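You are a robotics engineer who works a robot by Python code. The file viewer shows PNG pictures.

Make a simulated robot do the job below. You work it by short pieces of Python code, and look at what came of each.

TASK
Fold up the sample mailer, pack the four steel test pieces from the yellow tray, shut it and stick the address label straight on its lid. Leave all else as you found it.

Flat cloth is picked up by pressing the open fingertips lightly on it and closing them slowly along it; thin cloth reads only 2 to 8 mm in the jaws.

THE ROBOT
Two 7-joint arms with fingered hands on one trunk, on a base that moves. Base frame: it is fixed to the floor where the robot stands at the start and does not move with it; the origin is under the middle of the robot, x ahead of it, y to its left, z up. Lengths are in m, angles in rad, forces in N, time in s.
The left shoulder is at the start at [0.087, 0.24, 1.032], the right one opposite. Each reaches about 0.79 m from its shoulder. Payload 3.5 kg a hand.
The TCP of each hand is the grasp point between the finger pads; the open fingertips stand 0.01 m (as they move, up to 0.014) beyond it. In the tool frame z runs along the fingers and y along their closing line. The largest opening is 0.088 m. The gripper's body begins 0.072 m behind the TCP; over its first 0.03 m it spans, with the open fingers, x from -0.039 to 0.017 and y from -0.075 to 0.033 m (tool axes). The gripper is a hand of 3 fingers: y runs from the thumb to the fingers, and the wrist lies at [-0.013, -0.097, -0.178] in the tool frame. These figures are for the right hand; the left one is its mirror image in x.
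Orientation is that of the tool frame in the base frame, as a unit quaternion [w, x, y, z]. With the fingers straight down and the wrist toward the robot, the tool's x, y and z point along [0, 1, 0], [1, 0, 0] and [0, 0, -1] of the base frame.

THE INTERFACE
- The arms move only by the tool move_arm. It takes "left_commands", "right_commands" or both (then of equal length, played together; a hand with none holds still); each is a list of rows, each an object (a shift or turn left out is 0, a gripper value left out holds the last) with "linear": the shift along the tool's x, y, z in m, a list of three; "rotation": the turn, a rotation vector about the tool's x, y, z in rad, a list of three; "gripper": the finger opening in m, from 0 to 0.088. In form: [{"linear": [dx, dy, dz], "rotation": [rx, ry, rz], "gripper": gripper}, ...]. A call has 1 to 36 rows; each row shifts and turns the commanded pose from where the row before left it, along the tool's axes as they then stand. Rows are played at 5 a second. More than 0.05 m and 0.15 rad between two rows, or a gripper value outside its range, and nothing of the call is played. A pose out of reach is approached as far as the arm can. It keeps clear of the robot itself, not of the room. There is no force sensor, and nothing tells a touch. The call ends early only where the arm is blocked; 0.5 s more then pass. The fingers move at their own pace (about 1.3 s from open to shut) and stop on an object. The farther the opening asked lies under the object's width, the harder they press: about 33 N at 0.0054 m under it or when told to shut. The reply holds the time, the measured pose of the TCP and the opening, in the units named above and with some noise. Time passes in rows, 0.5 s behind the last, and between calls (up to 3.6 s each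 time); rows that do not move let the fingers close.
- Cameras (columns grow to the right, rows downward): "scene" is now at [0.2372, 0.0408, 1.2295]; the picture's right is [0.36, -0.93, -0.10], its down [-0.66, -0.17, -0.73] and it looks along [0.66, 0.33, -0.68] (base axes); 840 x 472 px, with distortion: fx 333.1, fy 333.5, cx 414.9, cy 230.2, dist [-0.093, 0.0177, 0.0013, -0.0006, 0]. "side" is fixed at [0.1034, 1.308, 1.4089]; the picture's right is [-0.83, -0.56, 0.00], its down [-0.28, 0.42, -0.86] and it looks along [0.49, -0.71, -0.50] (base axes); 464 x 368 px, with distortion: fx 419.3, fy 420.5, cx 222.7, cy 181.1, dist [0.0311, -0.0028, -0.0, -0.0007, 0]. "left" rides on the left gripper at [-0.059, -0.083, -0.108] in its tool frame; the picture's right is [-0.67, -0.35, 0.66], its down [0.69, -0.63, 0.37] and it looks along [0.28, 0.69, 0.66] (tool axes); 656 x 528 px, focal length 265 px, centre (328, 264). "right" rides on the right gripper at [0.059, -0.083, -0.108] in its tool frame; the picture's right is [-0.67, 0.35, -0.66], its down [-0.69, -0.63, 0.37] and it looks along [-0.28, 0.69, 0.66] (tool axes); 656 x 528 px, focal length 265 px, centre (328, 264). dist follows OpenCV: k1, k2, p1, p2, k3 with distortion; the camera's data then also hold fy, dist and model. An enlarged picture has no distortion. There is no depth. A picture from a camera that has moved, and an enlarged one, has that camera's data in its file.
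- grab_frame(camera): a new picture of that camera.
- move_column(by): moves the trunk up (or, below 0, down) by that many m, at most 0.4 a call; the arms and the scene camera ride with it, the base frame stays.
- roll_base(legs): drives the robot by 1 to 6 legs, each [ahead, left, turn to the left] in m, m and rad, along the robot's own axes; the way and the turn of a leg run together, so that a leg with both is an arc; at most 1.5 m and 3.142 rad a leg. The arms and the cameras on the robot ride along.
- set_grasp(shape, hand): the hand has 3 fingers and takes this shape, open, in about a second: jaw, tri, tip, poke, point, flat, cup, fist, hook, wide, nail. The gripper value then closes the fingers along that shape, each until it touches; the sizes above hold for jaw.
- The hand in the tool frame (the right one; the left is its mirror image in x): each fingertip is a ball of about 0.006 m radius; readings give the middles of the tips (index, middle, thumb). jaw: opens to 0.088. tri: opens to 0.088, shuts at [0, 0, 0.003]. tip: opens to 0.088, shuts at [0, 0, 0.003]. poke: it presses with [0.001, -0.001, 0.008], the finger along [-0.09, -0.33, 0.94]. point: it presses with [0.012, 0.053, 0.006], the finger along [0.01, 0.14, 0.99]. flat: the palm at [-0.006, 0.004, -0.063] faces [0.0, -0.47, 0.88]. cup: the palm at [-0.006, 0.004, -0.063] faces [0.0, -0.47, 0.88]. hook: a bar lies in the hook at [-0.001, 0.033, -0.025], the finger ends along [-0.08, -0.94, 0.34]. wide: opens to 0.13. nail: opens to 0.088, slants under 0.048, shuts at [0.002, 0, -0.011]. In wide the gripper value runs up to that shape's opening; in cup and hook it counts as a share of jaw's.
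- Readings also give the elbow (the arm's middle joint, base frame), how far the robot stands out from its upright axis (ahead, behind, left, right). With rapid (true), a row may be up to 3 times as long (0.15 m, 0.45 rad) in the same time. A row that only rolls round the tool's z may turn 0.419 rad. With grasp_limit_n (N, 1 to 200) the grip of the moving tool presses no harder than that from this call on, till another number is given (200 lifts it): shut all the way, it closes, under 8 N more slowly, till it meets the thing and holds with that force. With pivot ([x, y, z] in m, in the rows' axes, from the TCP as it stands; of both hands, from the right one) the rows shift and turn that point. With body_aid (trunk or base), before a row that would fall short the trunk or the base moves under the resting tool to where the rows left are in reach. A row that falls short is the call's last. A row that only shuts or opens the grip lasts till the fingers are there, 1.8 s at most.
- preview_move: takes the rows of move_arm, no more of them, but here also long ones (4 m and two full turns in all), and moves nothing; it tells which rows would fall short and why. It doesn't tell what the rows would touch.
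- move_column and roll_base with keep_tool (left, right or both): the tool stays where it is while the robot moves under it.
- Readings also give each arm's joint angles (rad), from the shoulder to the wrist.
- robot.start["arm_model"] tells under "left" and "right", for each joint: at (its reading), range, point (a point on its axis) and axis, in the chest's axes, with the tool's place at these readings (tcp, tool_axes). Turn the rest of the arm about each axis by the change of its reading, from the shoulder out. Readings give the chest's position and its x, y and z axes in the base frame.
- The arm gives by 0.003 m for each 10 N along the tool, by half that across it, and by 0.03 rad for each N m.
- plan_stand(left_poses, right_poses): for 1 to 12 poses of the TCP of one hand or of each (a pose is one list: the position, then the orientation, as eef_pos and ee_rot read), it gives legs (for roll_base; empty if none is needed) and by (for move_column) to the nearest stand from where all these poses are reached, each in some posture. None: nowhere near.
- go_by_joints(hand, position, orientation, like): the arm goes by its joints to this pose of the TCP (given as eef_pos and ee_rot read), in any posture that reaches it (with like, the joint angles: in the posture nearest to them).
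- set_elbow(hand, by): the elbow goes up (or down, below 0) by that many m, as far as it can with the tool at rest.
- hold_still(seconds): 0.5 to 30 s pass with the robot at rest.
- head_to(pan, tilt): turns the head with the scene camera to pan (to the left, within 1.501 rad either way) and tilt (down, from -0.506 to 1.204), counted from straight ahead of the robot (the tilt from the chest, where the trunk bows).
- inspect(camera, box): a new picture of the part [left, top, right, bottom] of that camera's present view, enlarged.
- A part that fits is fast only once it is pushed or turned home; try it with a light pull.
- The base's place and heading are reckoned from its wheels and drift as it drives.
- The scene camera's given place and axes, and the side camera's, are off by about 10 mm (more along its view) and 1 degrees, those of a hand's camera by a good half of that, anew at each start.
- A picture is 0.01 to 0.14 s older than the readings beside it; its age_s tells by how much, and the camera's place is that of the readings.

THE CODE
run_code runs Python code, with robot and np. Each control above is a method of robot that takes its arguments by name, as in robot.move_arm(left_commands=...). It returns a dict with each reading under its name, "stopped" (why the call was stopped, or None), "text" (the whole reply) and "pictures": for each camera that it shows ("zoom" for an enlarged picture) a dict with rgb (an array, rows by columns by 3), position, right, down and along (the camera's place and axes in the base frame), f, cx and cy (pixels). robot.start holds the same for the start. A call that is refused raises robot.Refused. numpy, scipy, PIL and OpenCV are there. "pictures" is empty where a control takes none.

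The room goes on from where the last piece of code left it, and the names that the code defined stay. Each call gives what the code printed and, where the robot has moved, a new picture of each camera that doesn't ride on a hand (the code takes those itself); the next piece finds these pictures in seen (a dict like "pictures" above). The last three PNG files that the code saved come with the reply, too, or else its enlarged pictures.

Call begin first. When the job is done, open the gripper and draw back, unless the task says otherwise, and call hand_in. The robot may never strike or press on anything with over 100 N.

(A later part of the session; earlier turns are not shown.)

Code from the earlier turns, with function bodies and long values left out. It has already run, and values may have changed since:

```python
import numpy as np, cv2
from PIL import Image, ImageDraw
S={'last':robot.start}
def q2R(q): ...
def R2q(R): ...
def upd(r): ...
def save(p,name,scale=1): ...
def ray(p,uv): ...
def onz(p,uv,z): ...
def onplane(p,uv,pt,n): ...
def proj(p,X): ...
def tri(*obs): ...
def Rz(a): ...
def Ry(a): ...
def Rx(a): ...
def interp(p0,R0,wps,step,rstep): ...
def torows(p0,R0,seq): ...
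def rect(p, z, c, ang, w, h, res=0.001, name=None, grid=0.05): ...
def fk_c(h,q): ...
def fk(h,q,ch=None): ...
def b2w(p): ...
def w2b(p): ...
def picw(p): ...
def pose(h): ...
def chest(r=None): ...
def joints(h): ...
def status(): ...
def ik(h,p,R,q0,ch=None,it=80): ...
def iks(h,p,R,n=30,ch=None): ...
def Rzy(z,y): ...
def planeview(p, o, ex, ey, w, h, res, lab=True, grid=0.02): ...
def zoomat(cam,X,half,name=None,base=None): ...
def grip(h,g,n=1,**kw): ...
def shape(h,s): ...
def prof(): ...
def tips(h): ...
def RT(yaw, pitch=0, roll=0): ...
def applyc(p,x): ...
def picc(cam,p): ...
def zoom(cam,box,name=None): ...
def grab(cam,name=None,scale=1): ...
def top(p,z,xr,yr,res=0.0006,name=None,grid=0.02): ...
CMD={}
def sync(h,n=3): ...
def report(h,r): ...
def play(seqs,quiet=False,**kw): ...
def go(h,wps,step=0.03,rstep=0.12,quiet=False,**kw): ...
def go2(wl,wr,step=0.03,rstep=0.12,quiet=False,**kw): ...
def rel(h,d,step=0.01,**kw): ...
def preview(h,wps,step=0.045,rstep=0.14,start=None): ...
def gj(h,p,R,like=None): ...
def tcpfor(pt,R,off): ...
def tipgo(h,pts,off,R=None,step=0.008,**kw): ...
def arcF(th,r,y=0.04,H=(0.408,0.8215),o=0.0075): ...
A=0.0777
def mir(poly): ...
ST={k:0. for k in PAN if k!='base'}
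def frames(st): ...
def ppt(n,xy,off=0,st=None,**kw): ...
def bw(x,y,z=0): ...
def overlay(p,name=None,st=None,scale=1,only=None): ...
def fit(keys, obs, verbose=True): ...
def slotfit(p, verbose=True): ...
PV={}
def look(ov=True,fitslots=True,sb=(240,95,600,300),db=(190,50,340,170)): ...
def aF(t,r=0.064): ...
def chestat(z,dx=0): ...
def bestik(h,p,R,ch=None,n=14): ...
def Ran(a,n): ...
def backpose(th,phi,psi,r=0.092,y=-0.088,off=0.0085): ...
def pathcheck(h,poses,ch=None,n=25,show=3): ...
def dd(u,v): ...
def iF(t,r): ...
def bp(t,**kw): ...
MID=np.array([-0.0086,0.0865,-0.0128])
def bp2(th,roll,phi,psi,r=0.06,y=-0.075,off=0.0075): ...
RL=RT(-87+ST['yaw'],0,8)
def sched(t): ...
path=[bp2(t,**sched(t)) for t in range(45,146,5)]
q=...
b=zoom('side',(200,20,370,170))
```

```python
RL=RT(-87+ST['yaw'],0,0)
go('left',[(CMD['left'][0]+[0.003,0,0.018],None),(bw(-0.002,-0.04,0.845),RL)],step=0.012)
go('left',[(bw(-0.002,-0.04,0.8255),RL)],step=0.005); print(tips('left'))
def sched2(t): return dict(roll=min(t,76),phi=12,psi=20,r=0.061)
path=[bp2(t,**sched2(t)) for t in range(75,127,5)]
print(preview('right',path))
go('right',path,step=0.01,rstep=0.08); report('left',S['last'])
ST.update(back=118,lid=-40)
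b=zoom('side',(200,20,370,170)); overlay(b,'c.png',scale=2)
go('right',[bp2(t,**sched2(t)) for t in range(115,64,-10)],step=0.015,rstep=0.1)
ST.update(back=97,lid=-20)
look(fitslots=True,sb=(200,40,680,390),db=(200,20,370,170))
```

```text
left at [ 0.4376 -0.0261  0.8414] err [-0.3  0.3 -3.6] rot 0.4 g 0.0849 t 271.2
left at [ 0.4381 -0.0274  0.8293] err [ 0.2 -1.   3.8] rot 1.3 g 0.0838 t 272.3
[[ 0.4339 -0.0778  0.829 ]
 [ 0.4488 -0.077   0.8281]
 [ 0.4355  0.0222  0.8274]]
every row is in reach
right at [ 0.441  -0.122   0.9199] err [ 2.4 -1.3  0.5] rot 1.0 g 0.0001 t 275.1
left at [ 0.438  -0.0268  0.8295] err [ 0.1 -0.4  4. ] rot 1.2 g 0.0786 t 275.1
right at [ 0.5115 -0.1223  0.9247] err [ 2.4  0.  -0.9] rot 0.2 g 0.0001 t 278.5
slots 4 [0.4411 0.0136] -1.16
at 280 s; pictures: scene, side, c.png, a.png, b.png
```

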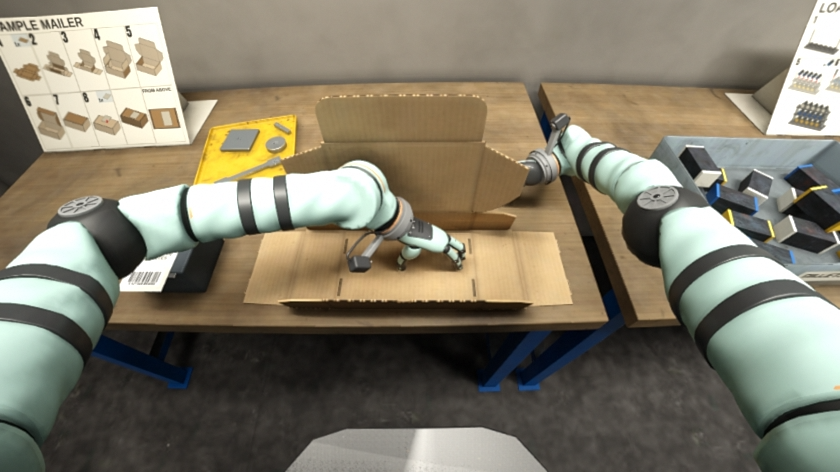

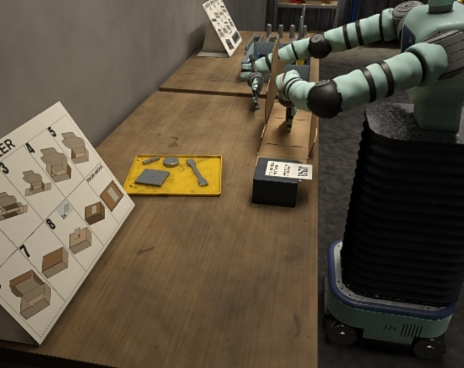

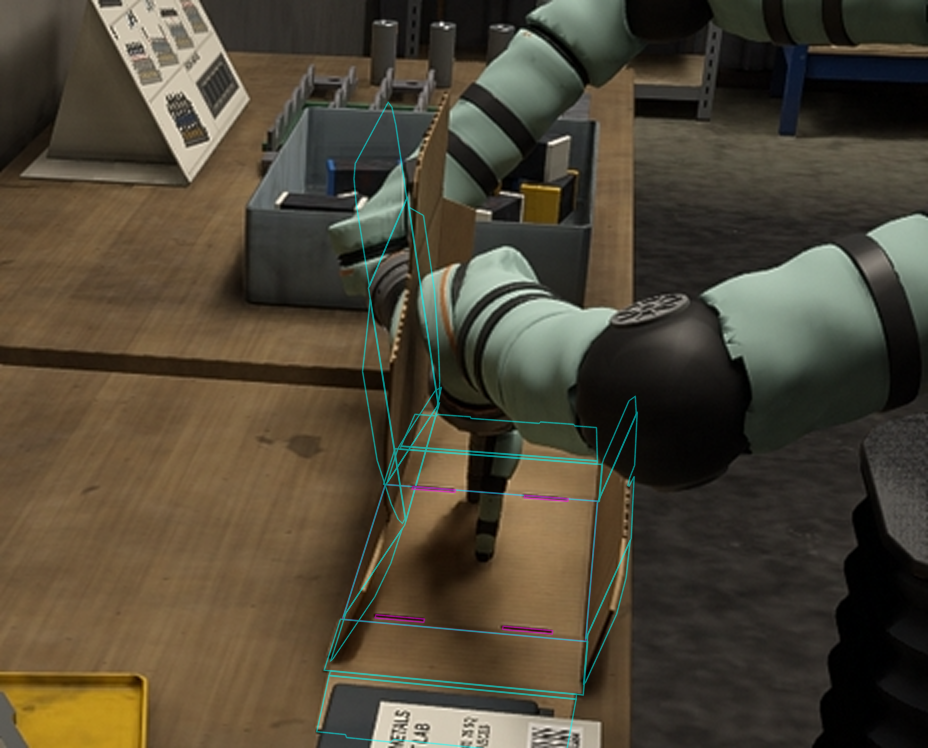

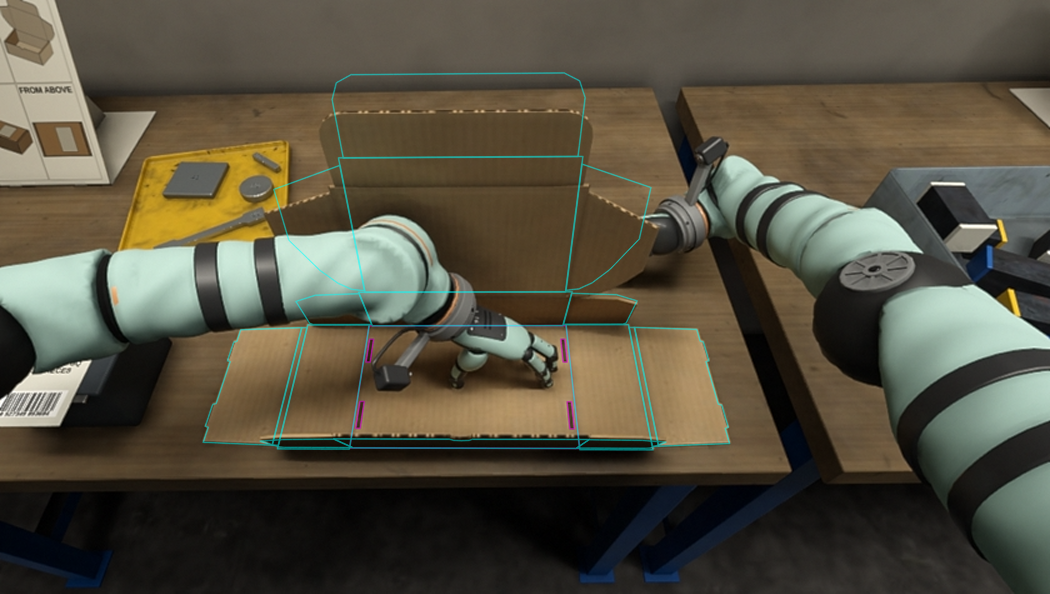

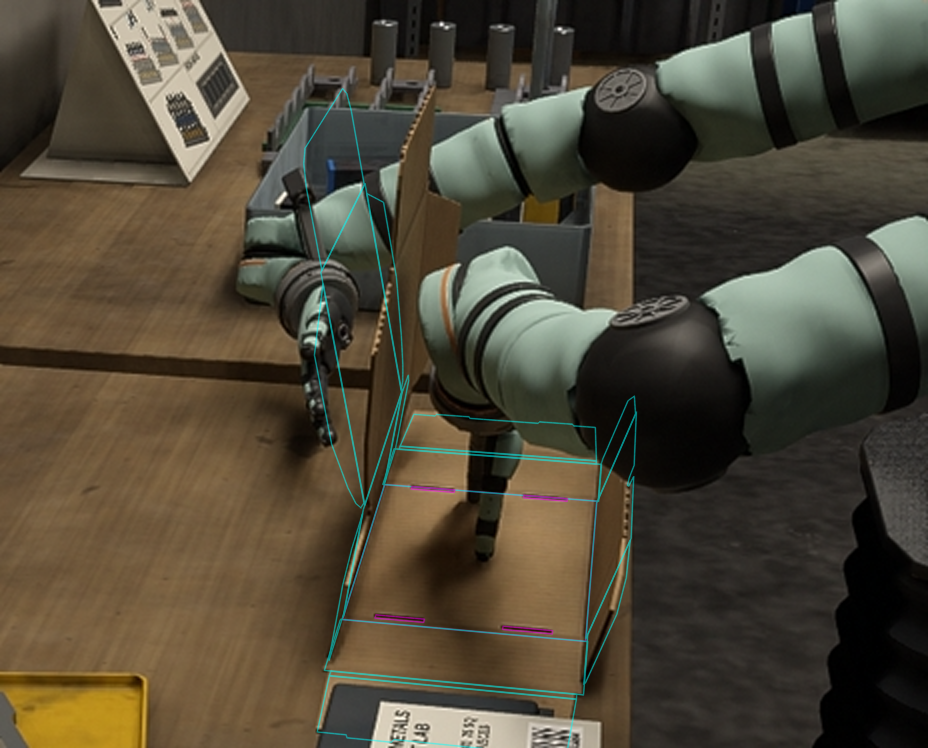

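```python
def sched2(t): return dict(roll=min(t,60),phi=12,psi=20,r=0.061)
path=[bp2(t,**sched2(t)) for t in range(70,122,5)]
print(preview('right',path))
go('right',path,step=0.01,rstep=0.08)
RL2=RT(-87+ST['yaw'],0,-21); p=CMD['left'][0]
print(preview('left',[(p+[0,0,0.002],RL2)]))
go('left',[(p+[0,0,0.002],RL2)],rstep=0.04); report('right',S['last']); print(tips('left'))
ST.update(back=108,lid=-45)
b=zoom('side',(200,20,370,170)); overlay(b,'c.png',scale=2)
go('left',[(p,RT(-87+ST['yaw'],0,3))],rstep=0.06)
go('right',[bp2(t,**sched2(t)) for t in range(110,59,-10)],step=0.015,rstep=0.1)
ST.update(back=97,lid=-20)
look(fitslots=True,sb=(200,40,680,390),db=(200,20,370,170))
```

```text
every row is in reach
right at [ 0.4592 -0.1227  0.9323] err [ 1.3 -1.7 -1. ] rot 0.9 g 0.0001 t 285.2
every row is in reach
left at [ 0.4392 -0.0275  0.8338] err [ 1.3 -1.   6.3] rot 2.5 g 0.0851 t 288.4
right at [ 0.4611 -0.1222  0.9331] err [ 3.2 -1.2 -0.2] rot 1.6 g 0.0001 t 288.4
[[ 0.4355 -0.0779  0.8357]
 [ 0.4486 -0.0776  0.8286]
 [ 0.4378  0.0222  0.8309]]
left at [ 0.4352 -0.0278  0.8306] err [-2.7 -1.3  5.1] rot 1.6 g 0.085 t 290.3
NOTE None ['right hand out of reach, approached as far as the arm can: row 6 (row 6: the arm is stretched; short by 0.009 m and 0.0 rad)']
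right at [ 0.5114 -0.1219  0.9294] err [-7.5  0.4  3.6] rot 0.2 g 0.0001 t 292.2
Traceback (most recent call last):
  File "code44", line 12, in <module>
    go('right',[bp2(t,**sched2(t)) for t in range(110,59,-10)],step=0.015,rstep=0.1)
    ~~^^^^^^^^^^^^^^^^^^^^^^^^^^^^^^^^^^^^^^^^^^^^^^^^^^^^^^^^^^^^^^^^^^^^^^^^^^^^^^
  File "code15", line 28, in go
    return play({h:interp(*CMD[h],wps,step,rstep)},quiet,**kw)
  File "code15", line 23, in play
    raise RuntimeError('move stopped')
RuntimeError: move stopped
at 292 s; pictures: scene, side, c.png
```

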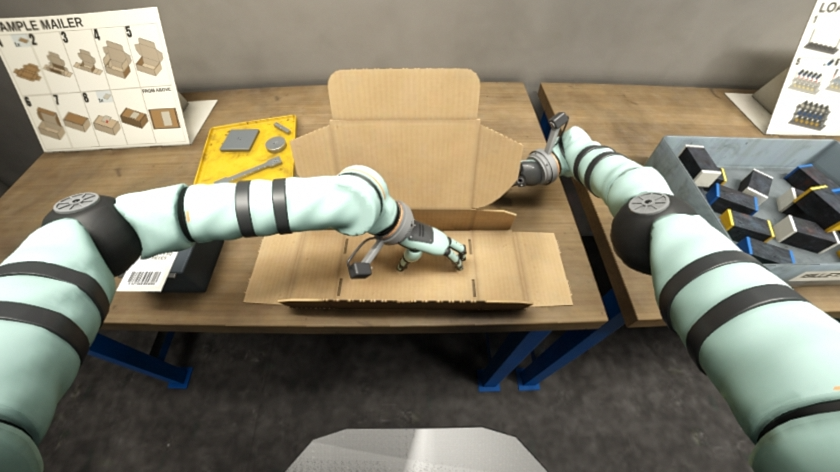

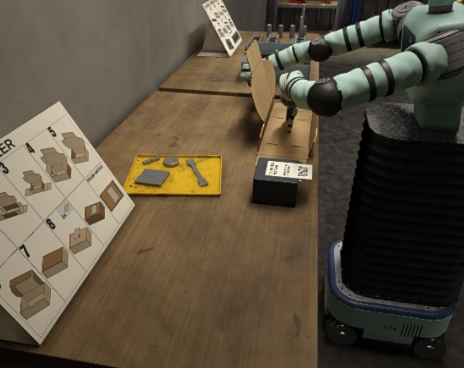

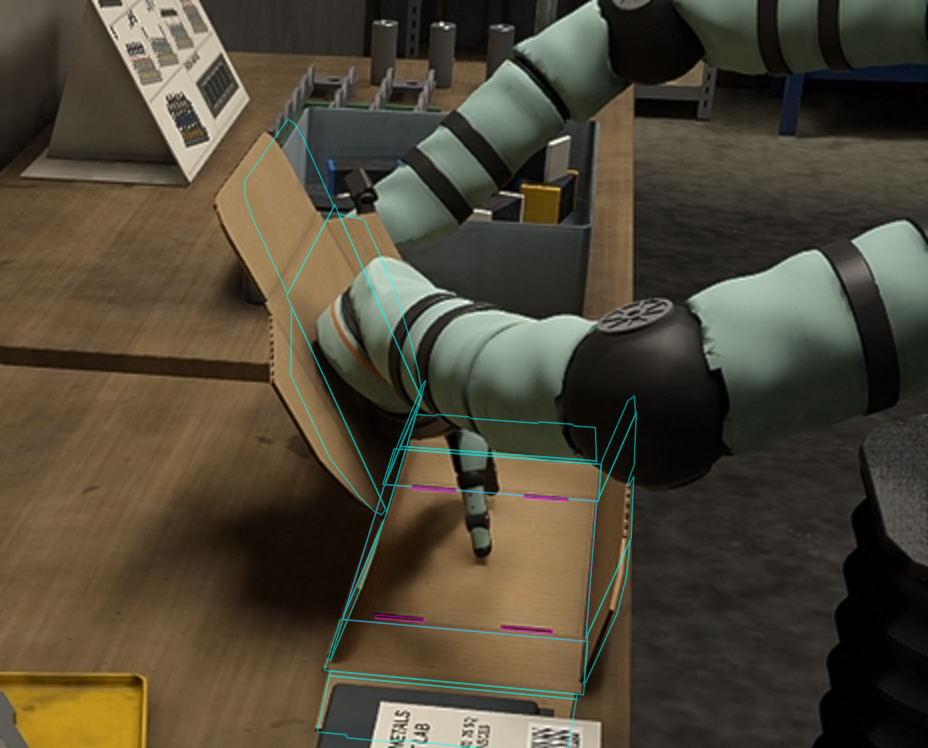

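```python
go('right',[bp2(75,roll=70,phi=5,psi=20,r=0.055,y=-0.12,off=0.012)],step=0.015)
ST.update(back=92,lid=-18)
look(fitslots=True,sb=(200,40,680,390),db=(200,20,370,170)); status()
```

```text
right at [ 0.489  -0.1599  0.921 ] err [-0.8 -0.3  0.9] rot 0.2 g 0.0001 t 294.1
slots 4 [0.4407 0.0129] -1.44
left [ 0.4355 -0.0273  0.8304] z [ 0.06 -0.03 -1.  ] y [ 0.03 -1.    0.03] g 0.0844 jaw j [ 1.28  0.67 -1.35  1.74  1.6  -0.86 -0.05] el [0.34 0.34 1.06]
right [ 0.489  -0.1599  0.921 ] z [-0.79  0.61  0.06] y [ 0.52  0.72 -0.47] g 0.0001 flat j [ 1.47  0.82 -2.04  0.91 -2.26 -1.83  0.32] el [ 0.34 -0.37  1.11]
t 294.1 chest [ 0.0156 -0.      1.1471] base [0.2759, -0.107, 0.412] stopped None
at 294 s; pictures: scene, side, a.png, b.png
```

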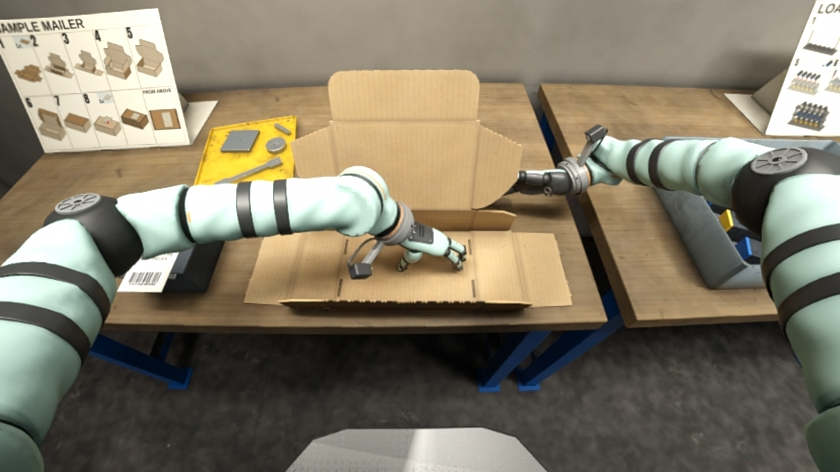

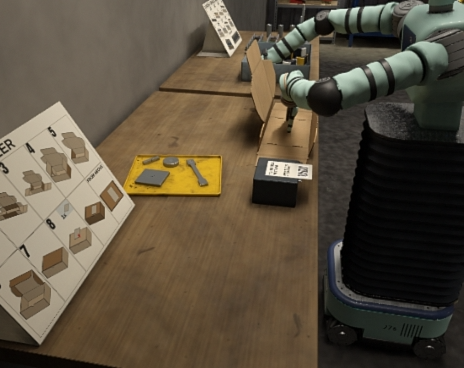

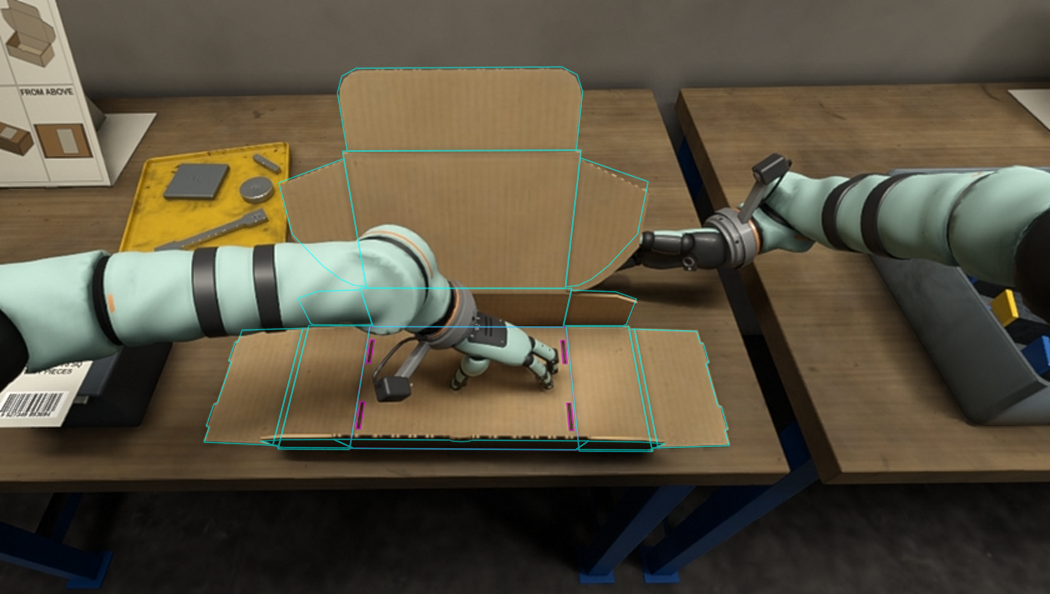

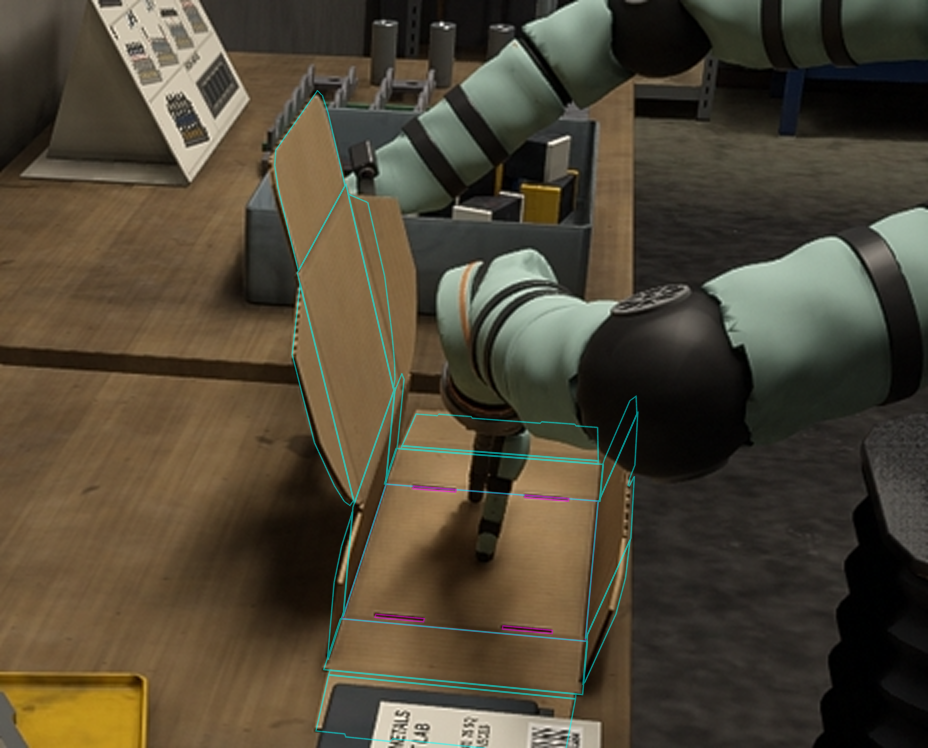

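```python
ST.update(back=94,lid=-20,dfR=15,front=78)
RL=RT(-87+ST['yaw'],0,3)
go('left',[(CMD['left'][0]+[0,0,0.016],None),(bw(-0.02,0.02,0.843),RL)],step=0.015)
go('left',[(bw(-0.02,0.02,0.8265),RL)],step=0.005)
def earR(al,r=0.06,h=0.03,off=0.0075):
    _,R=backpose(90,np.interp(al,[0,60,125],[8,0,-10]),22); P=ppt('beR',(A+h,-0.1152-r),-off,beR=al,back=91); return tcpfor(P,R,MID),R
path=[earR(-20)]+[earR(a) for a in range(-10,131,10)]
print(preview('right',path))
go('right',path[:1],step=0.015)
go('right',path[1:],step=0.01)
ST.update(beR=128); a=zoom('scene',(380,160,600,300)); overlay(a,'c.png')
go('right',[earR(a) for a in (115,100,85,70,55)],step=0.015)
ST.update(beR=88)
look(fitslots=True,sb=(260,140,620,345),db=(230,70,350,170))
```

```text
left at [0.4203 0.034  0.8429] err [-0.9  0.6 -0.1] rot 0.3 g 0.0858 t 296.0
left at [0.4197 0.0344 0.8307] err [-1.5  1.   4.2] rot 1.1 g 0.0847 t 297.3
every row is in reach
right at [ 0.4781 -0.212   0.8831] err [ 0.  -0.6 -0.1] rot 0.4 g 0.0001 t 298.8
right at [ 0.3882 -0.1043  0.8761] err [ 1.9 -2.4  2.6] rot 1.6 g 0.0001 t 305.7
right at [ 0.3974 -0.1895  0.8799] err [-1.5 -1.1  1.1] rot 0.4 g 0.0001 t 309.4
slots found 1 [[0.3979 0.1464]]
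at 311 s; pictures: scene, side, c.png, a.png, b.png
```

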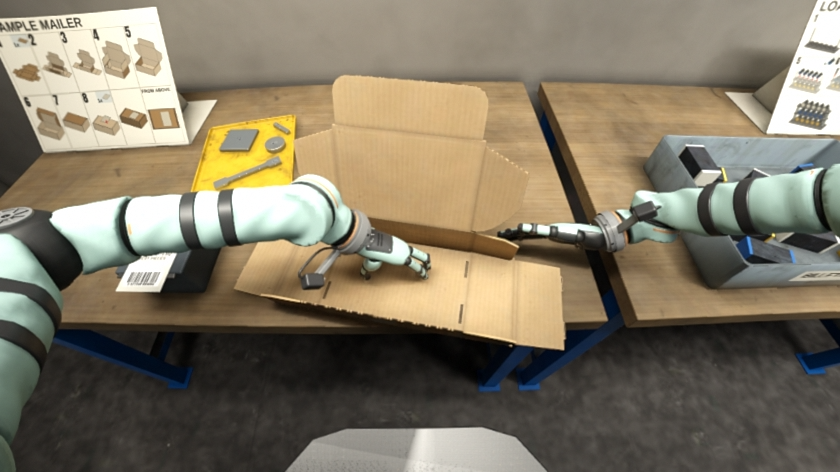

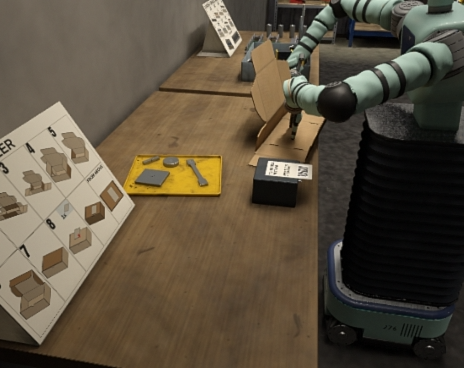

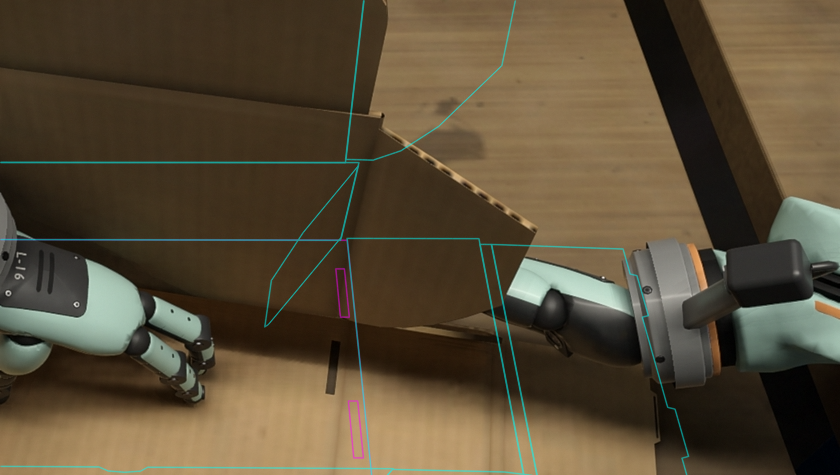

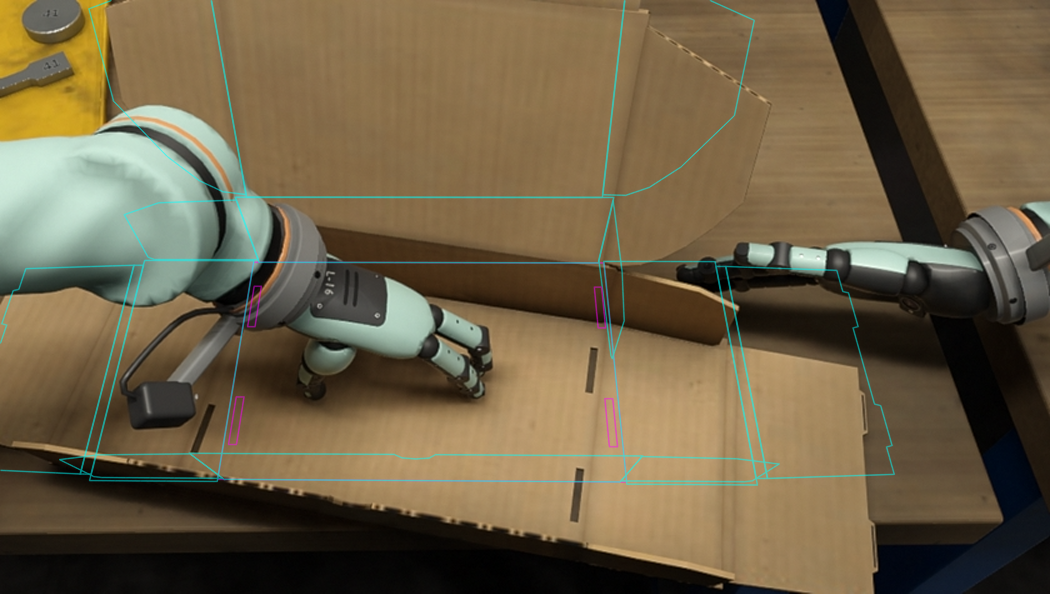

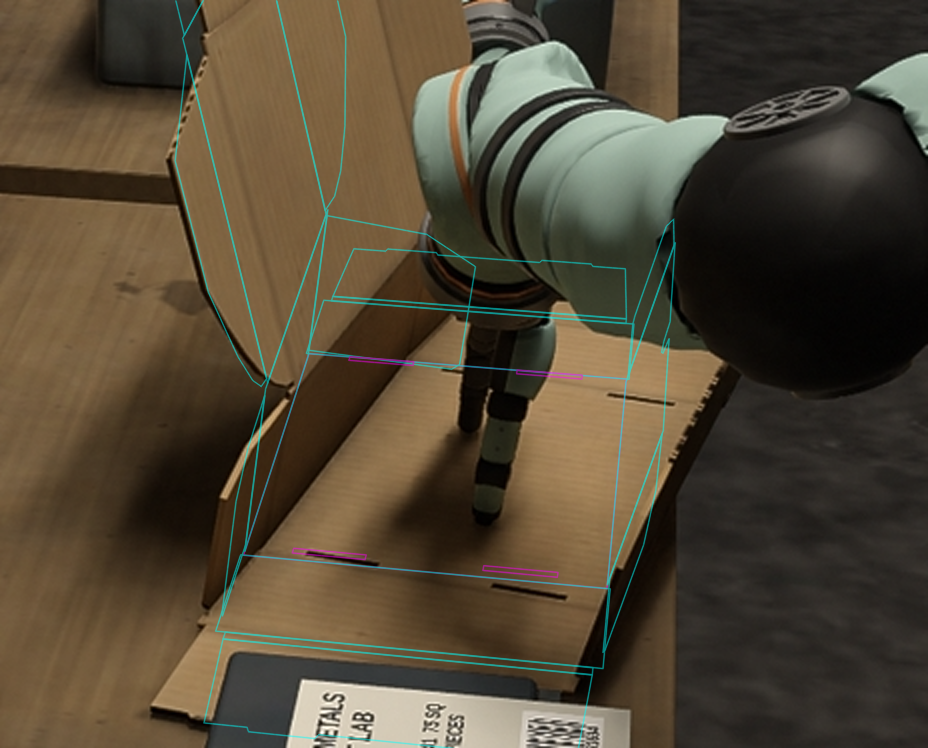

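```python
k=1.25
fit(['x','y','yaw'],[(PV['a'],'base',(0.041,-0.1131,0.0015),(592/k,370/k)),(PV['a'],'base',(-0.041,-0.1131,0.0015),(577/k,495/k)),(PV['a'],'base',(-0.041,0.1131,0.0015),(203/k,428/k))])
ST.update(beR=12)
ST0=dict(ST); ST.update(x=0.441,y=0.012,yaw=0); pe=earR(-25); ST.update(ST0)
print(preview('right',[(pe[0]+[0.005,-0.01,0],pe[1])]))
go('right',[(pe[0]+[0.005,-0.01,0],pe[1])],step=0.02)
RL=RT(-95.5,0,5)
go('left',[(CMD['left'][0]+[0,0,0.016],None),((0.45,-0.005,0.838),RL)],step=0.015)
go('left',[((0.508,-0.012,0.837),RL)],step=0.006); print(tips('left'))
ST.update(x=0.441,y=0.012,yaw=0)
look(fitslots=True,sb=(260,140,620,345),db=(230,70,350,170))
```

```text
{'x': 0.415, 'y': 0.0274, 'yaw': -11.7} res mm [ 0.   0.2  0.2 -0.2 -0.3 -0.1]
every row is in reach
right at [ 0.4926 -0.2202  0.8836] err [-1.1 -1.5  0.3] rot 0.5 g 0.0001 t 315.2
left at [ 0.4496 -0.0071  0.8374] err [-0.4 -2.1 -0.6] rot 0.1 g 0.0853 t 317.5
left at [ 0.5066 -0.0119  0.8357] err [-1.4  0.1 -1.3] rot 0.3 g 0.0853 t 319.8
[[ 0.4963 -0.0613  0.8338]
 [ 0.5111 -0.0621  0.8334]
 [ 0.5112  0.0379  0.8344]]
slots 4 [0.444  0.0138] -2.28
at 320 s; pictures: scene, side, a.png, b.png
```

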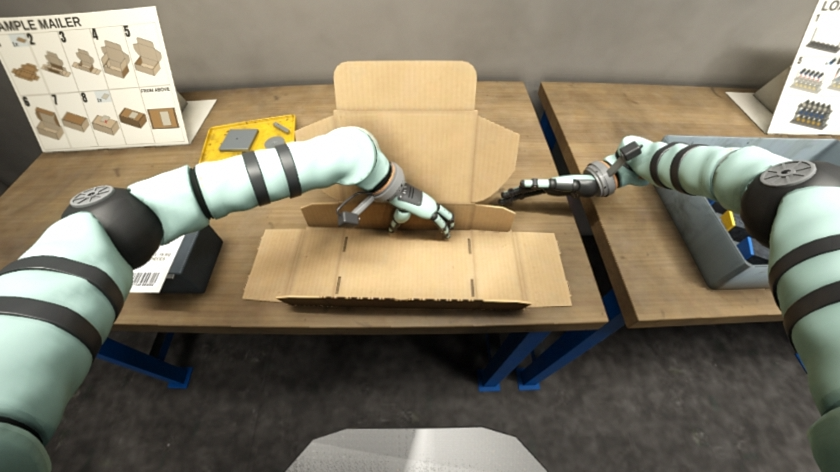

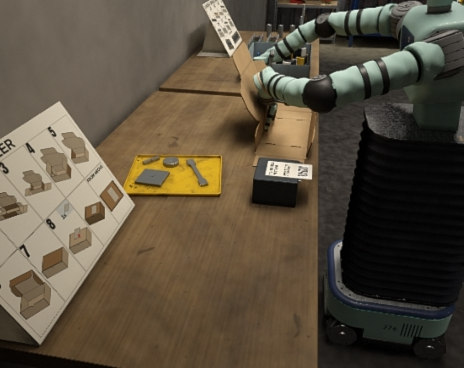

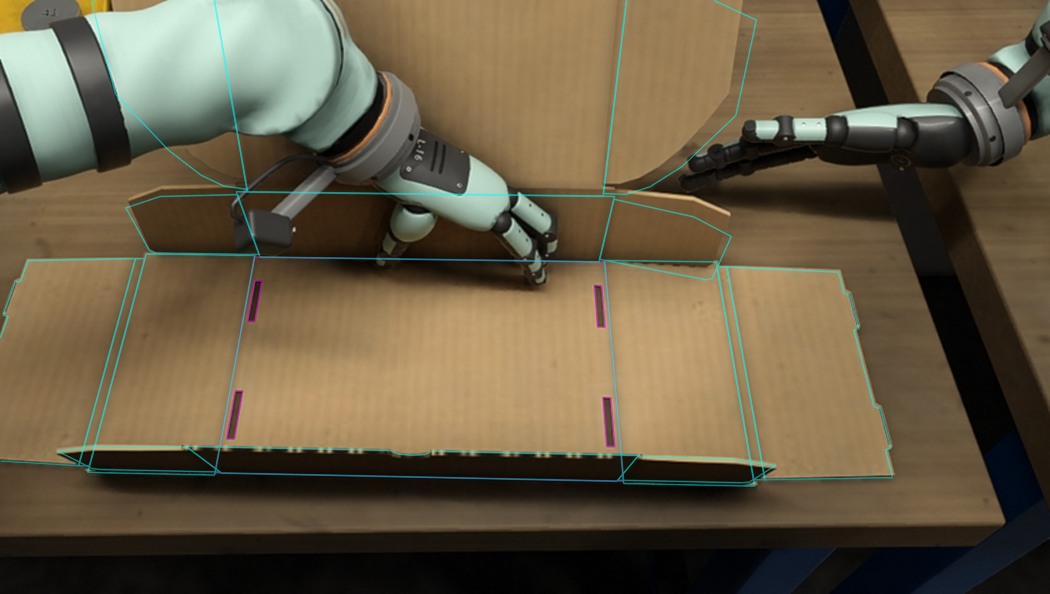

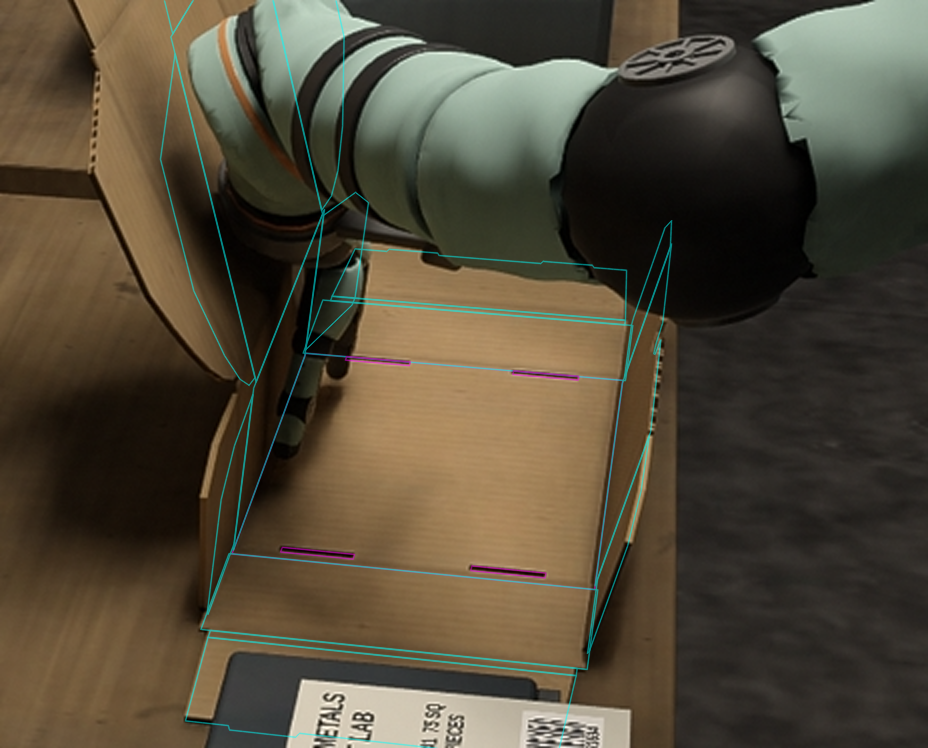

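```python
ST.update(beR=2,back=88,lid=-26)
zoomat('side',bw(0.078,0.16,0.835),16,'a.png'); save(np.array(Image.open('a.png')),'a.png',2)
zoomat('scene',bw(0.078,-0.16,0.835),45,'b.png')
zoomat('right',bw(0.078,-0.16,0.83),100,'c.png');
```

```text
at 320 s; pictures: a.png, b.png, c.png
```

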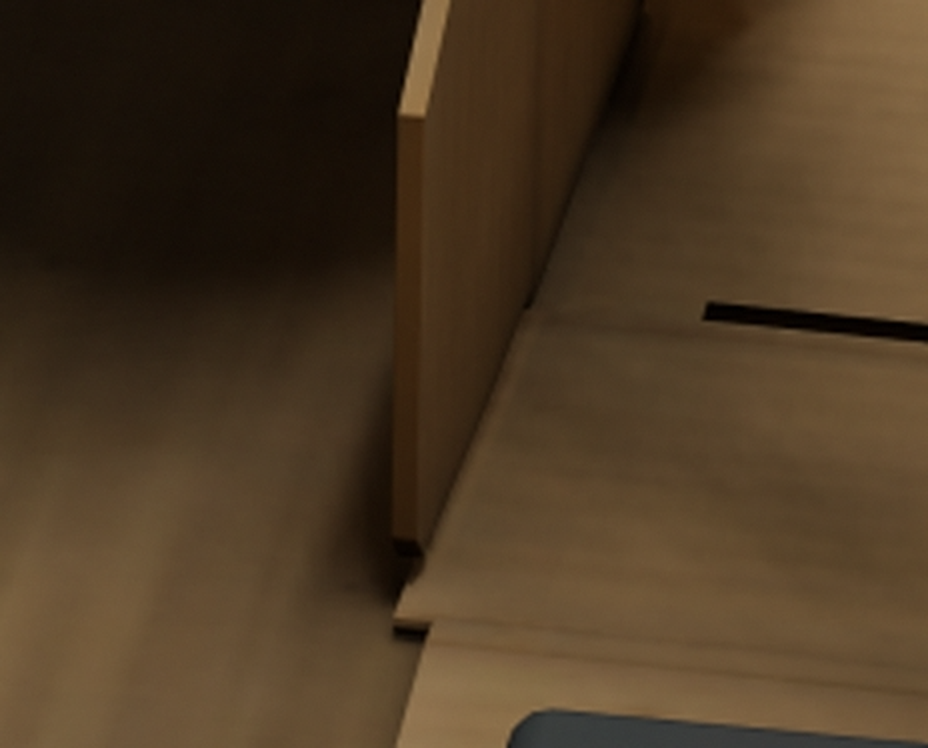

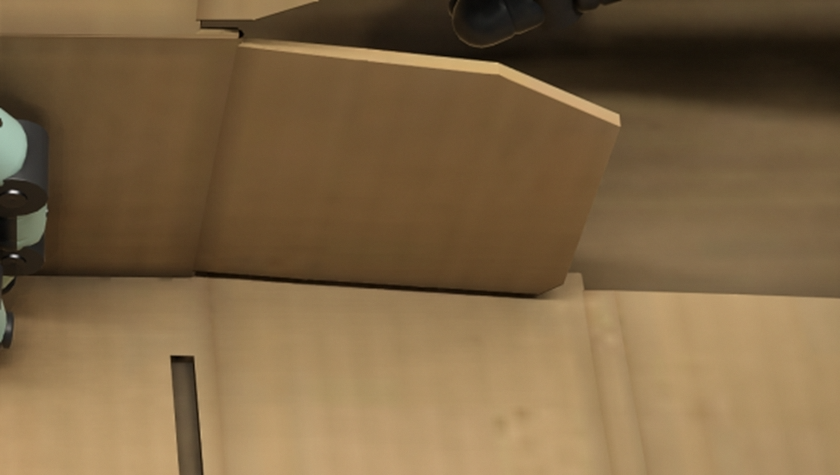

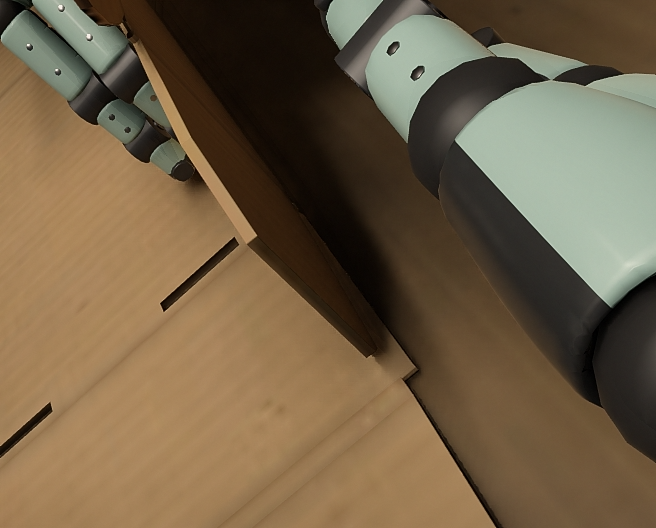

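```python
RL=RT(-94+ST['yaw'],0,-1)
go('left',[(bw(0.060,-0.033,0.838),None),(bw(0.060,-0.033,0.8245),None)],step=0.006)
go('left',[(bw(0.063,-0.033,0.8245),RL)],step=0.006,rstep=0.05); print(tips('left'))
def earR(al,r=0.065,h=0.02,off=0.009):
    _,R=backpose(90,np.interp(al,[0,60,125],[8,0,-10]),18); P=ppt('beR',(A+h,-0.1152-r),-off,beR=al,back=86); return tcpfor(P,R,MID),R
go('right',[earR(-15)],step=0.015)
go('right',[earR(a) for a in range(-10,41,10)],step=0.008); print(tips('right'))
ST.update(beR=38,back=85)
look(fitslots=True,sb=(330,150,590,300),db=(230,70,350,170)); grab('right','c.png');
```

```text
left at [ 0.5015 -0.0219  0.8301] err [-1.2 -0.4  5.6] rot 1.1 g 0.0844 t 321.1
left at [ 0.5041 -0.022   0.8318] err [-1.6 -0.3  7.3] rot 1.9 g 0.0792 t 322.4
[[ 0.4931 -0.0713  0.832 ]
 [ 0.5077 -0.073   0.83  ]
 [ 0.51    0.0282  0.8293]]
right at [ 0.476  -0.2201  0.868 ] err [-1.6 -0.4  1. ] rot 0.5 g 0.0001 t 324.4
right at [ 0.4109 -0.2089  0.8697] err [-1.4 -2.4  0.3] rot 0.4 g 0.0805 t 327.5
[[ 0.4826 -0.1647  0.8634]
 [ 0.4839 -0.1619  0.8445]
 [ 0.4719 -0.1915  0.8974]]
slots 4 [0.444  0.0135] -2.29
at 330 s; pictures: scene, side, a.png, b.png, c.png
```

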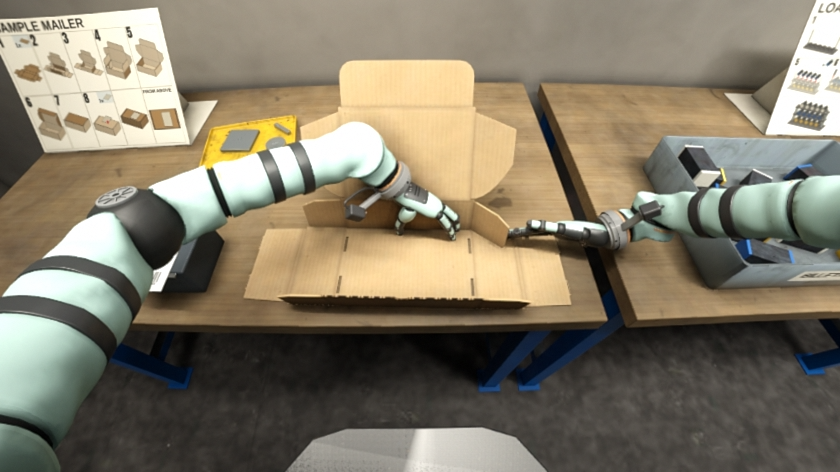

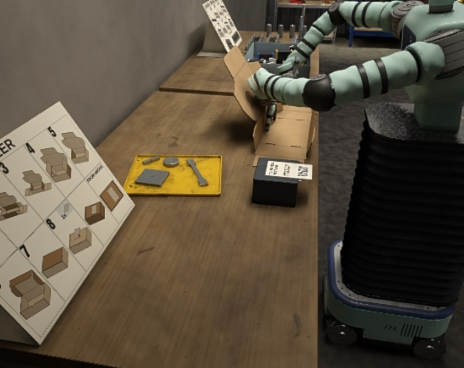

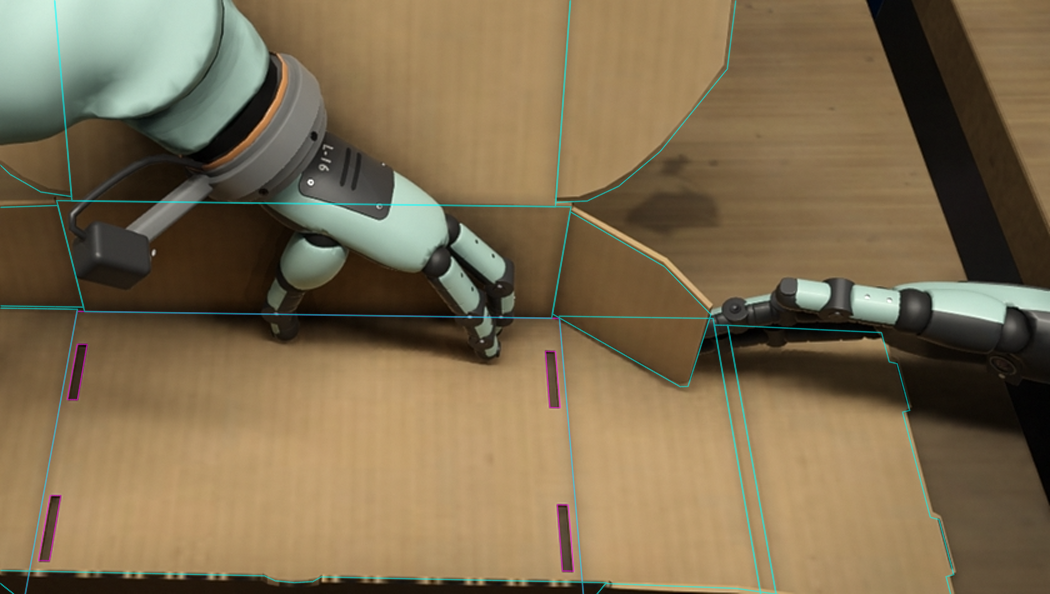

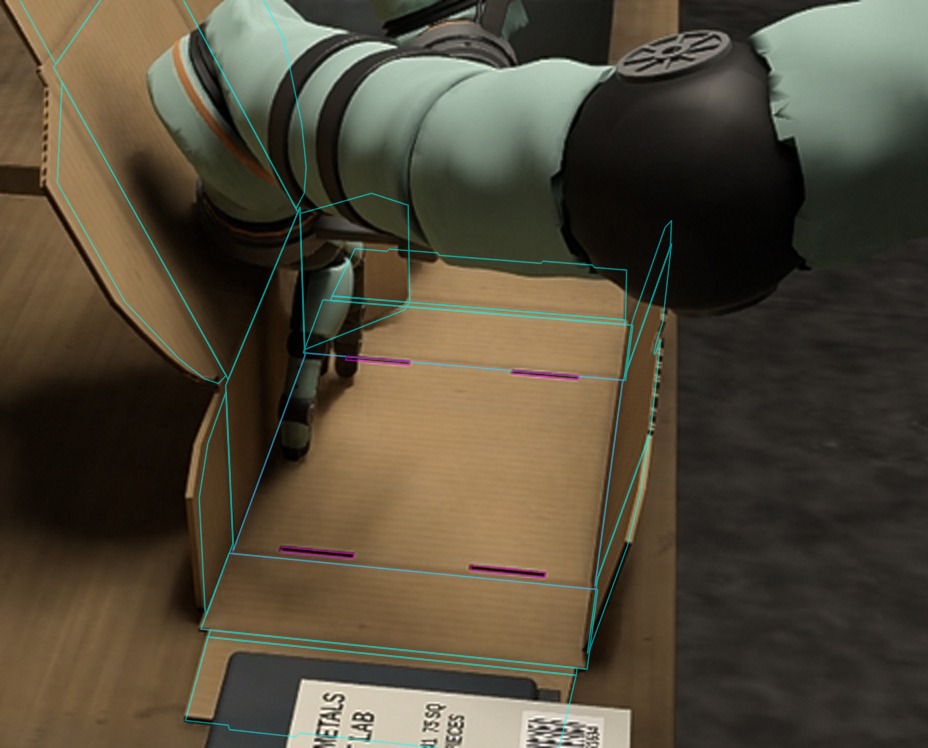

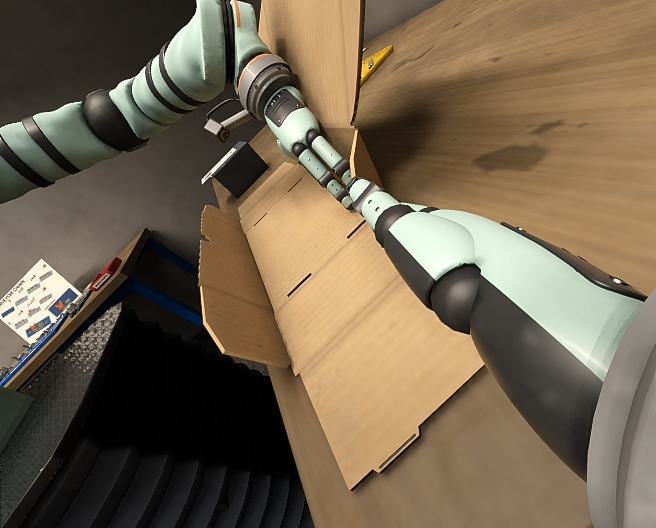

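```python
go('right',[earR(a,r=0.063) for a in list(range(50,121,10))+[127]],step=0.008); print(tips('right'))
ST.update(beR=126); a=zoom('scene',(330,150,590,300)); overlay(a,'c.png')
go('right',[earR(a,r=0.063) for a in (115,100,85,70,55)],step=0.015)
ST.update(beR=88)
look(fitslots=True,sb=(330,150,590,300),db=(230,70,350,170))
```

```text
right at [ 0.3829 -0.1064  0.868 ] err [-2.1 -2.5  2.2] rot 0.4 g 0.0003 t 336.6
[[ 0.4611 -0.0772  0.8672]
 [ 0.4668 -0.0752  0.847 ]
 [ 0.444  -0.1018  0.9002]]
right at [ 0.3981 -0.1937  0.8699] err [-1.3 -1.8  0.5] rot 0.6 g 0.0003 t 340.1
slots 4 [0.4439 0.0137] -2.32
at 342 s; pictures: scene, side, c.png, a.png, b.png
```

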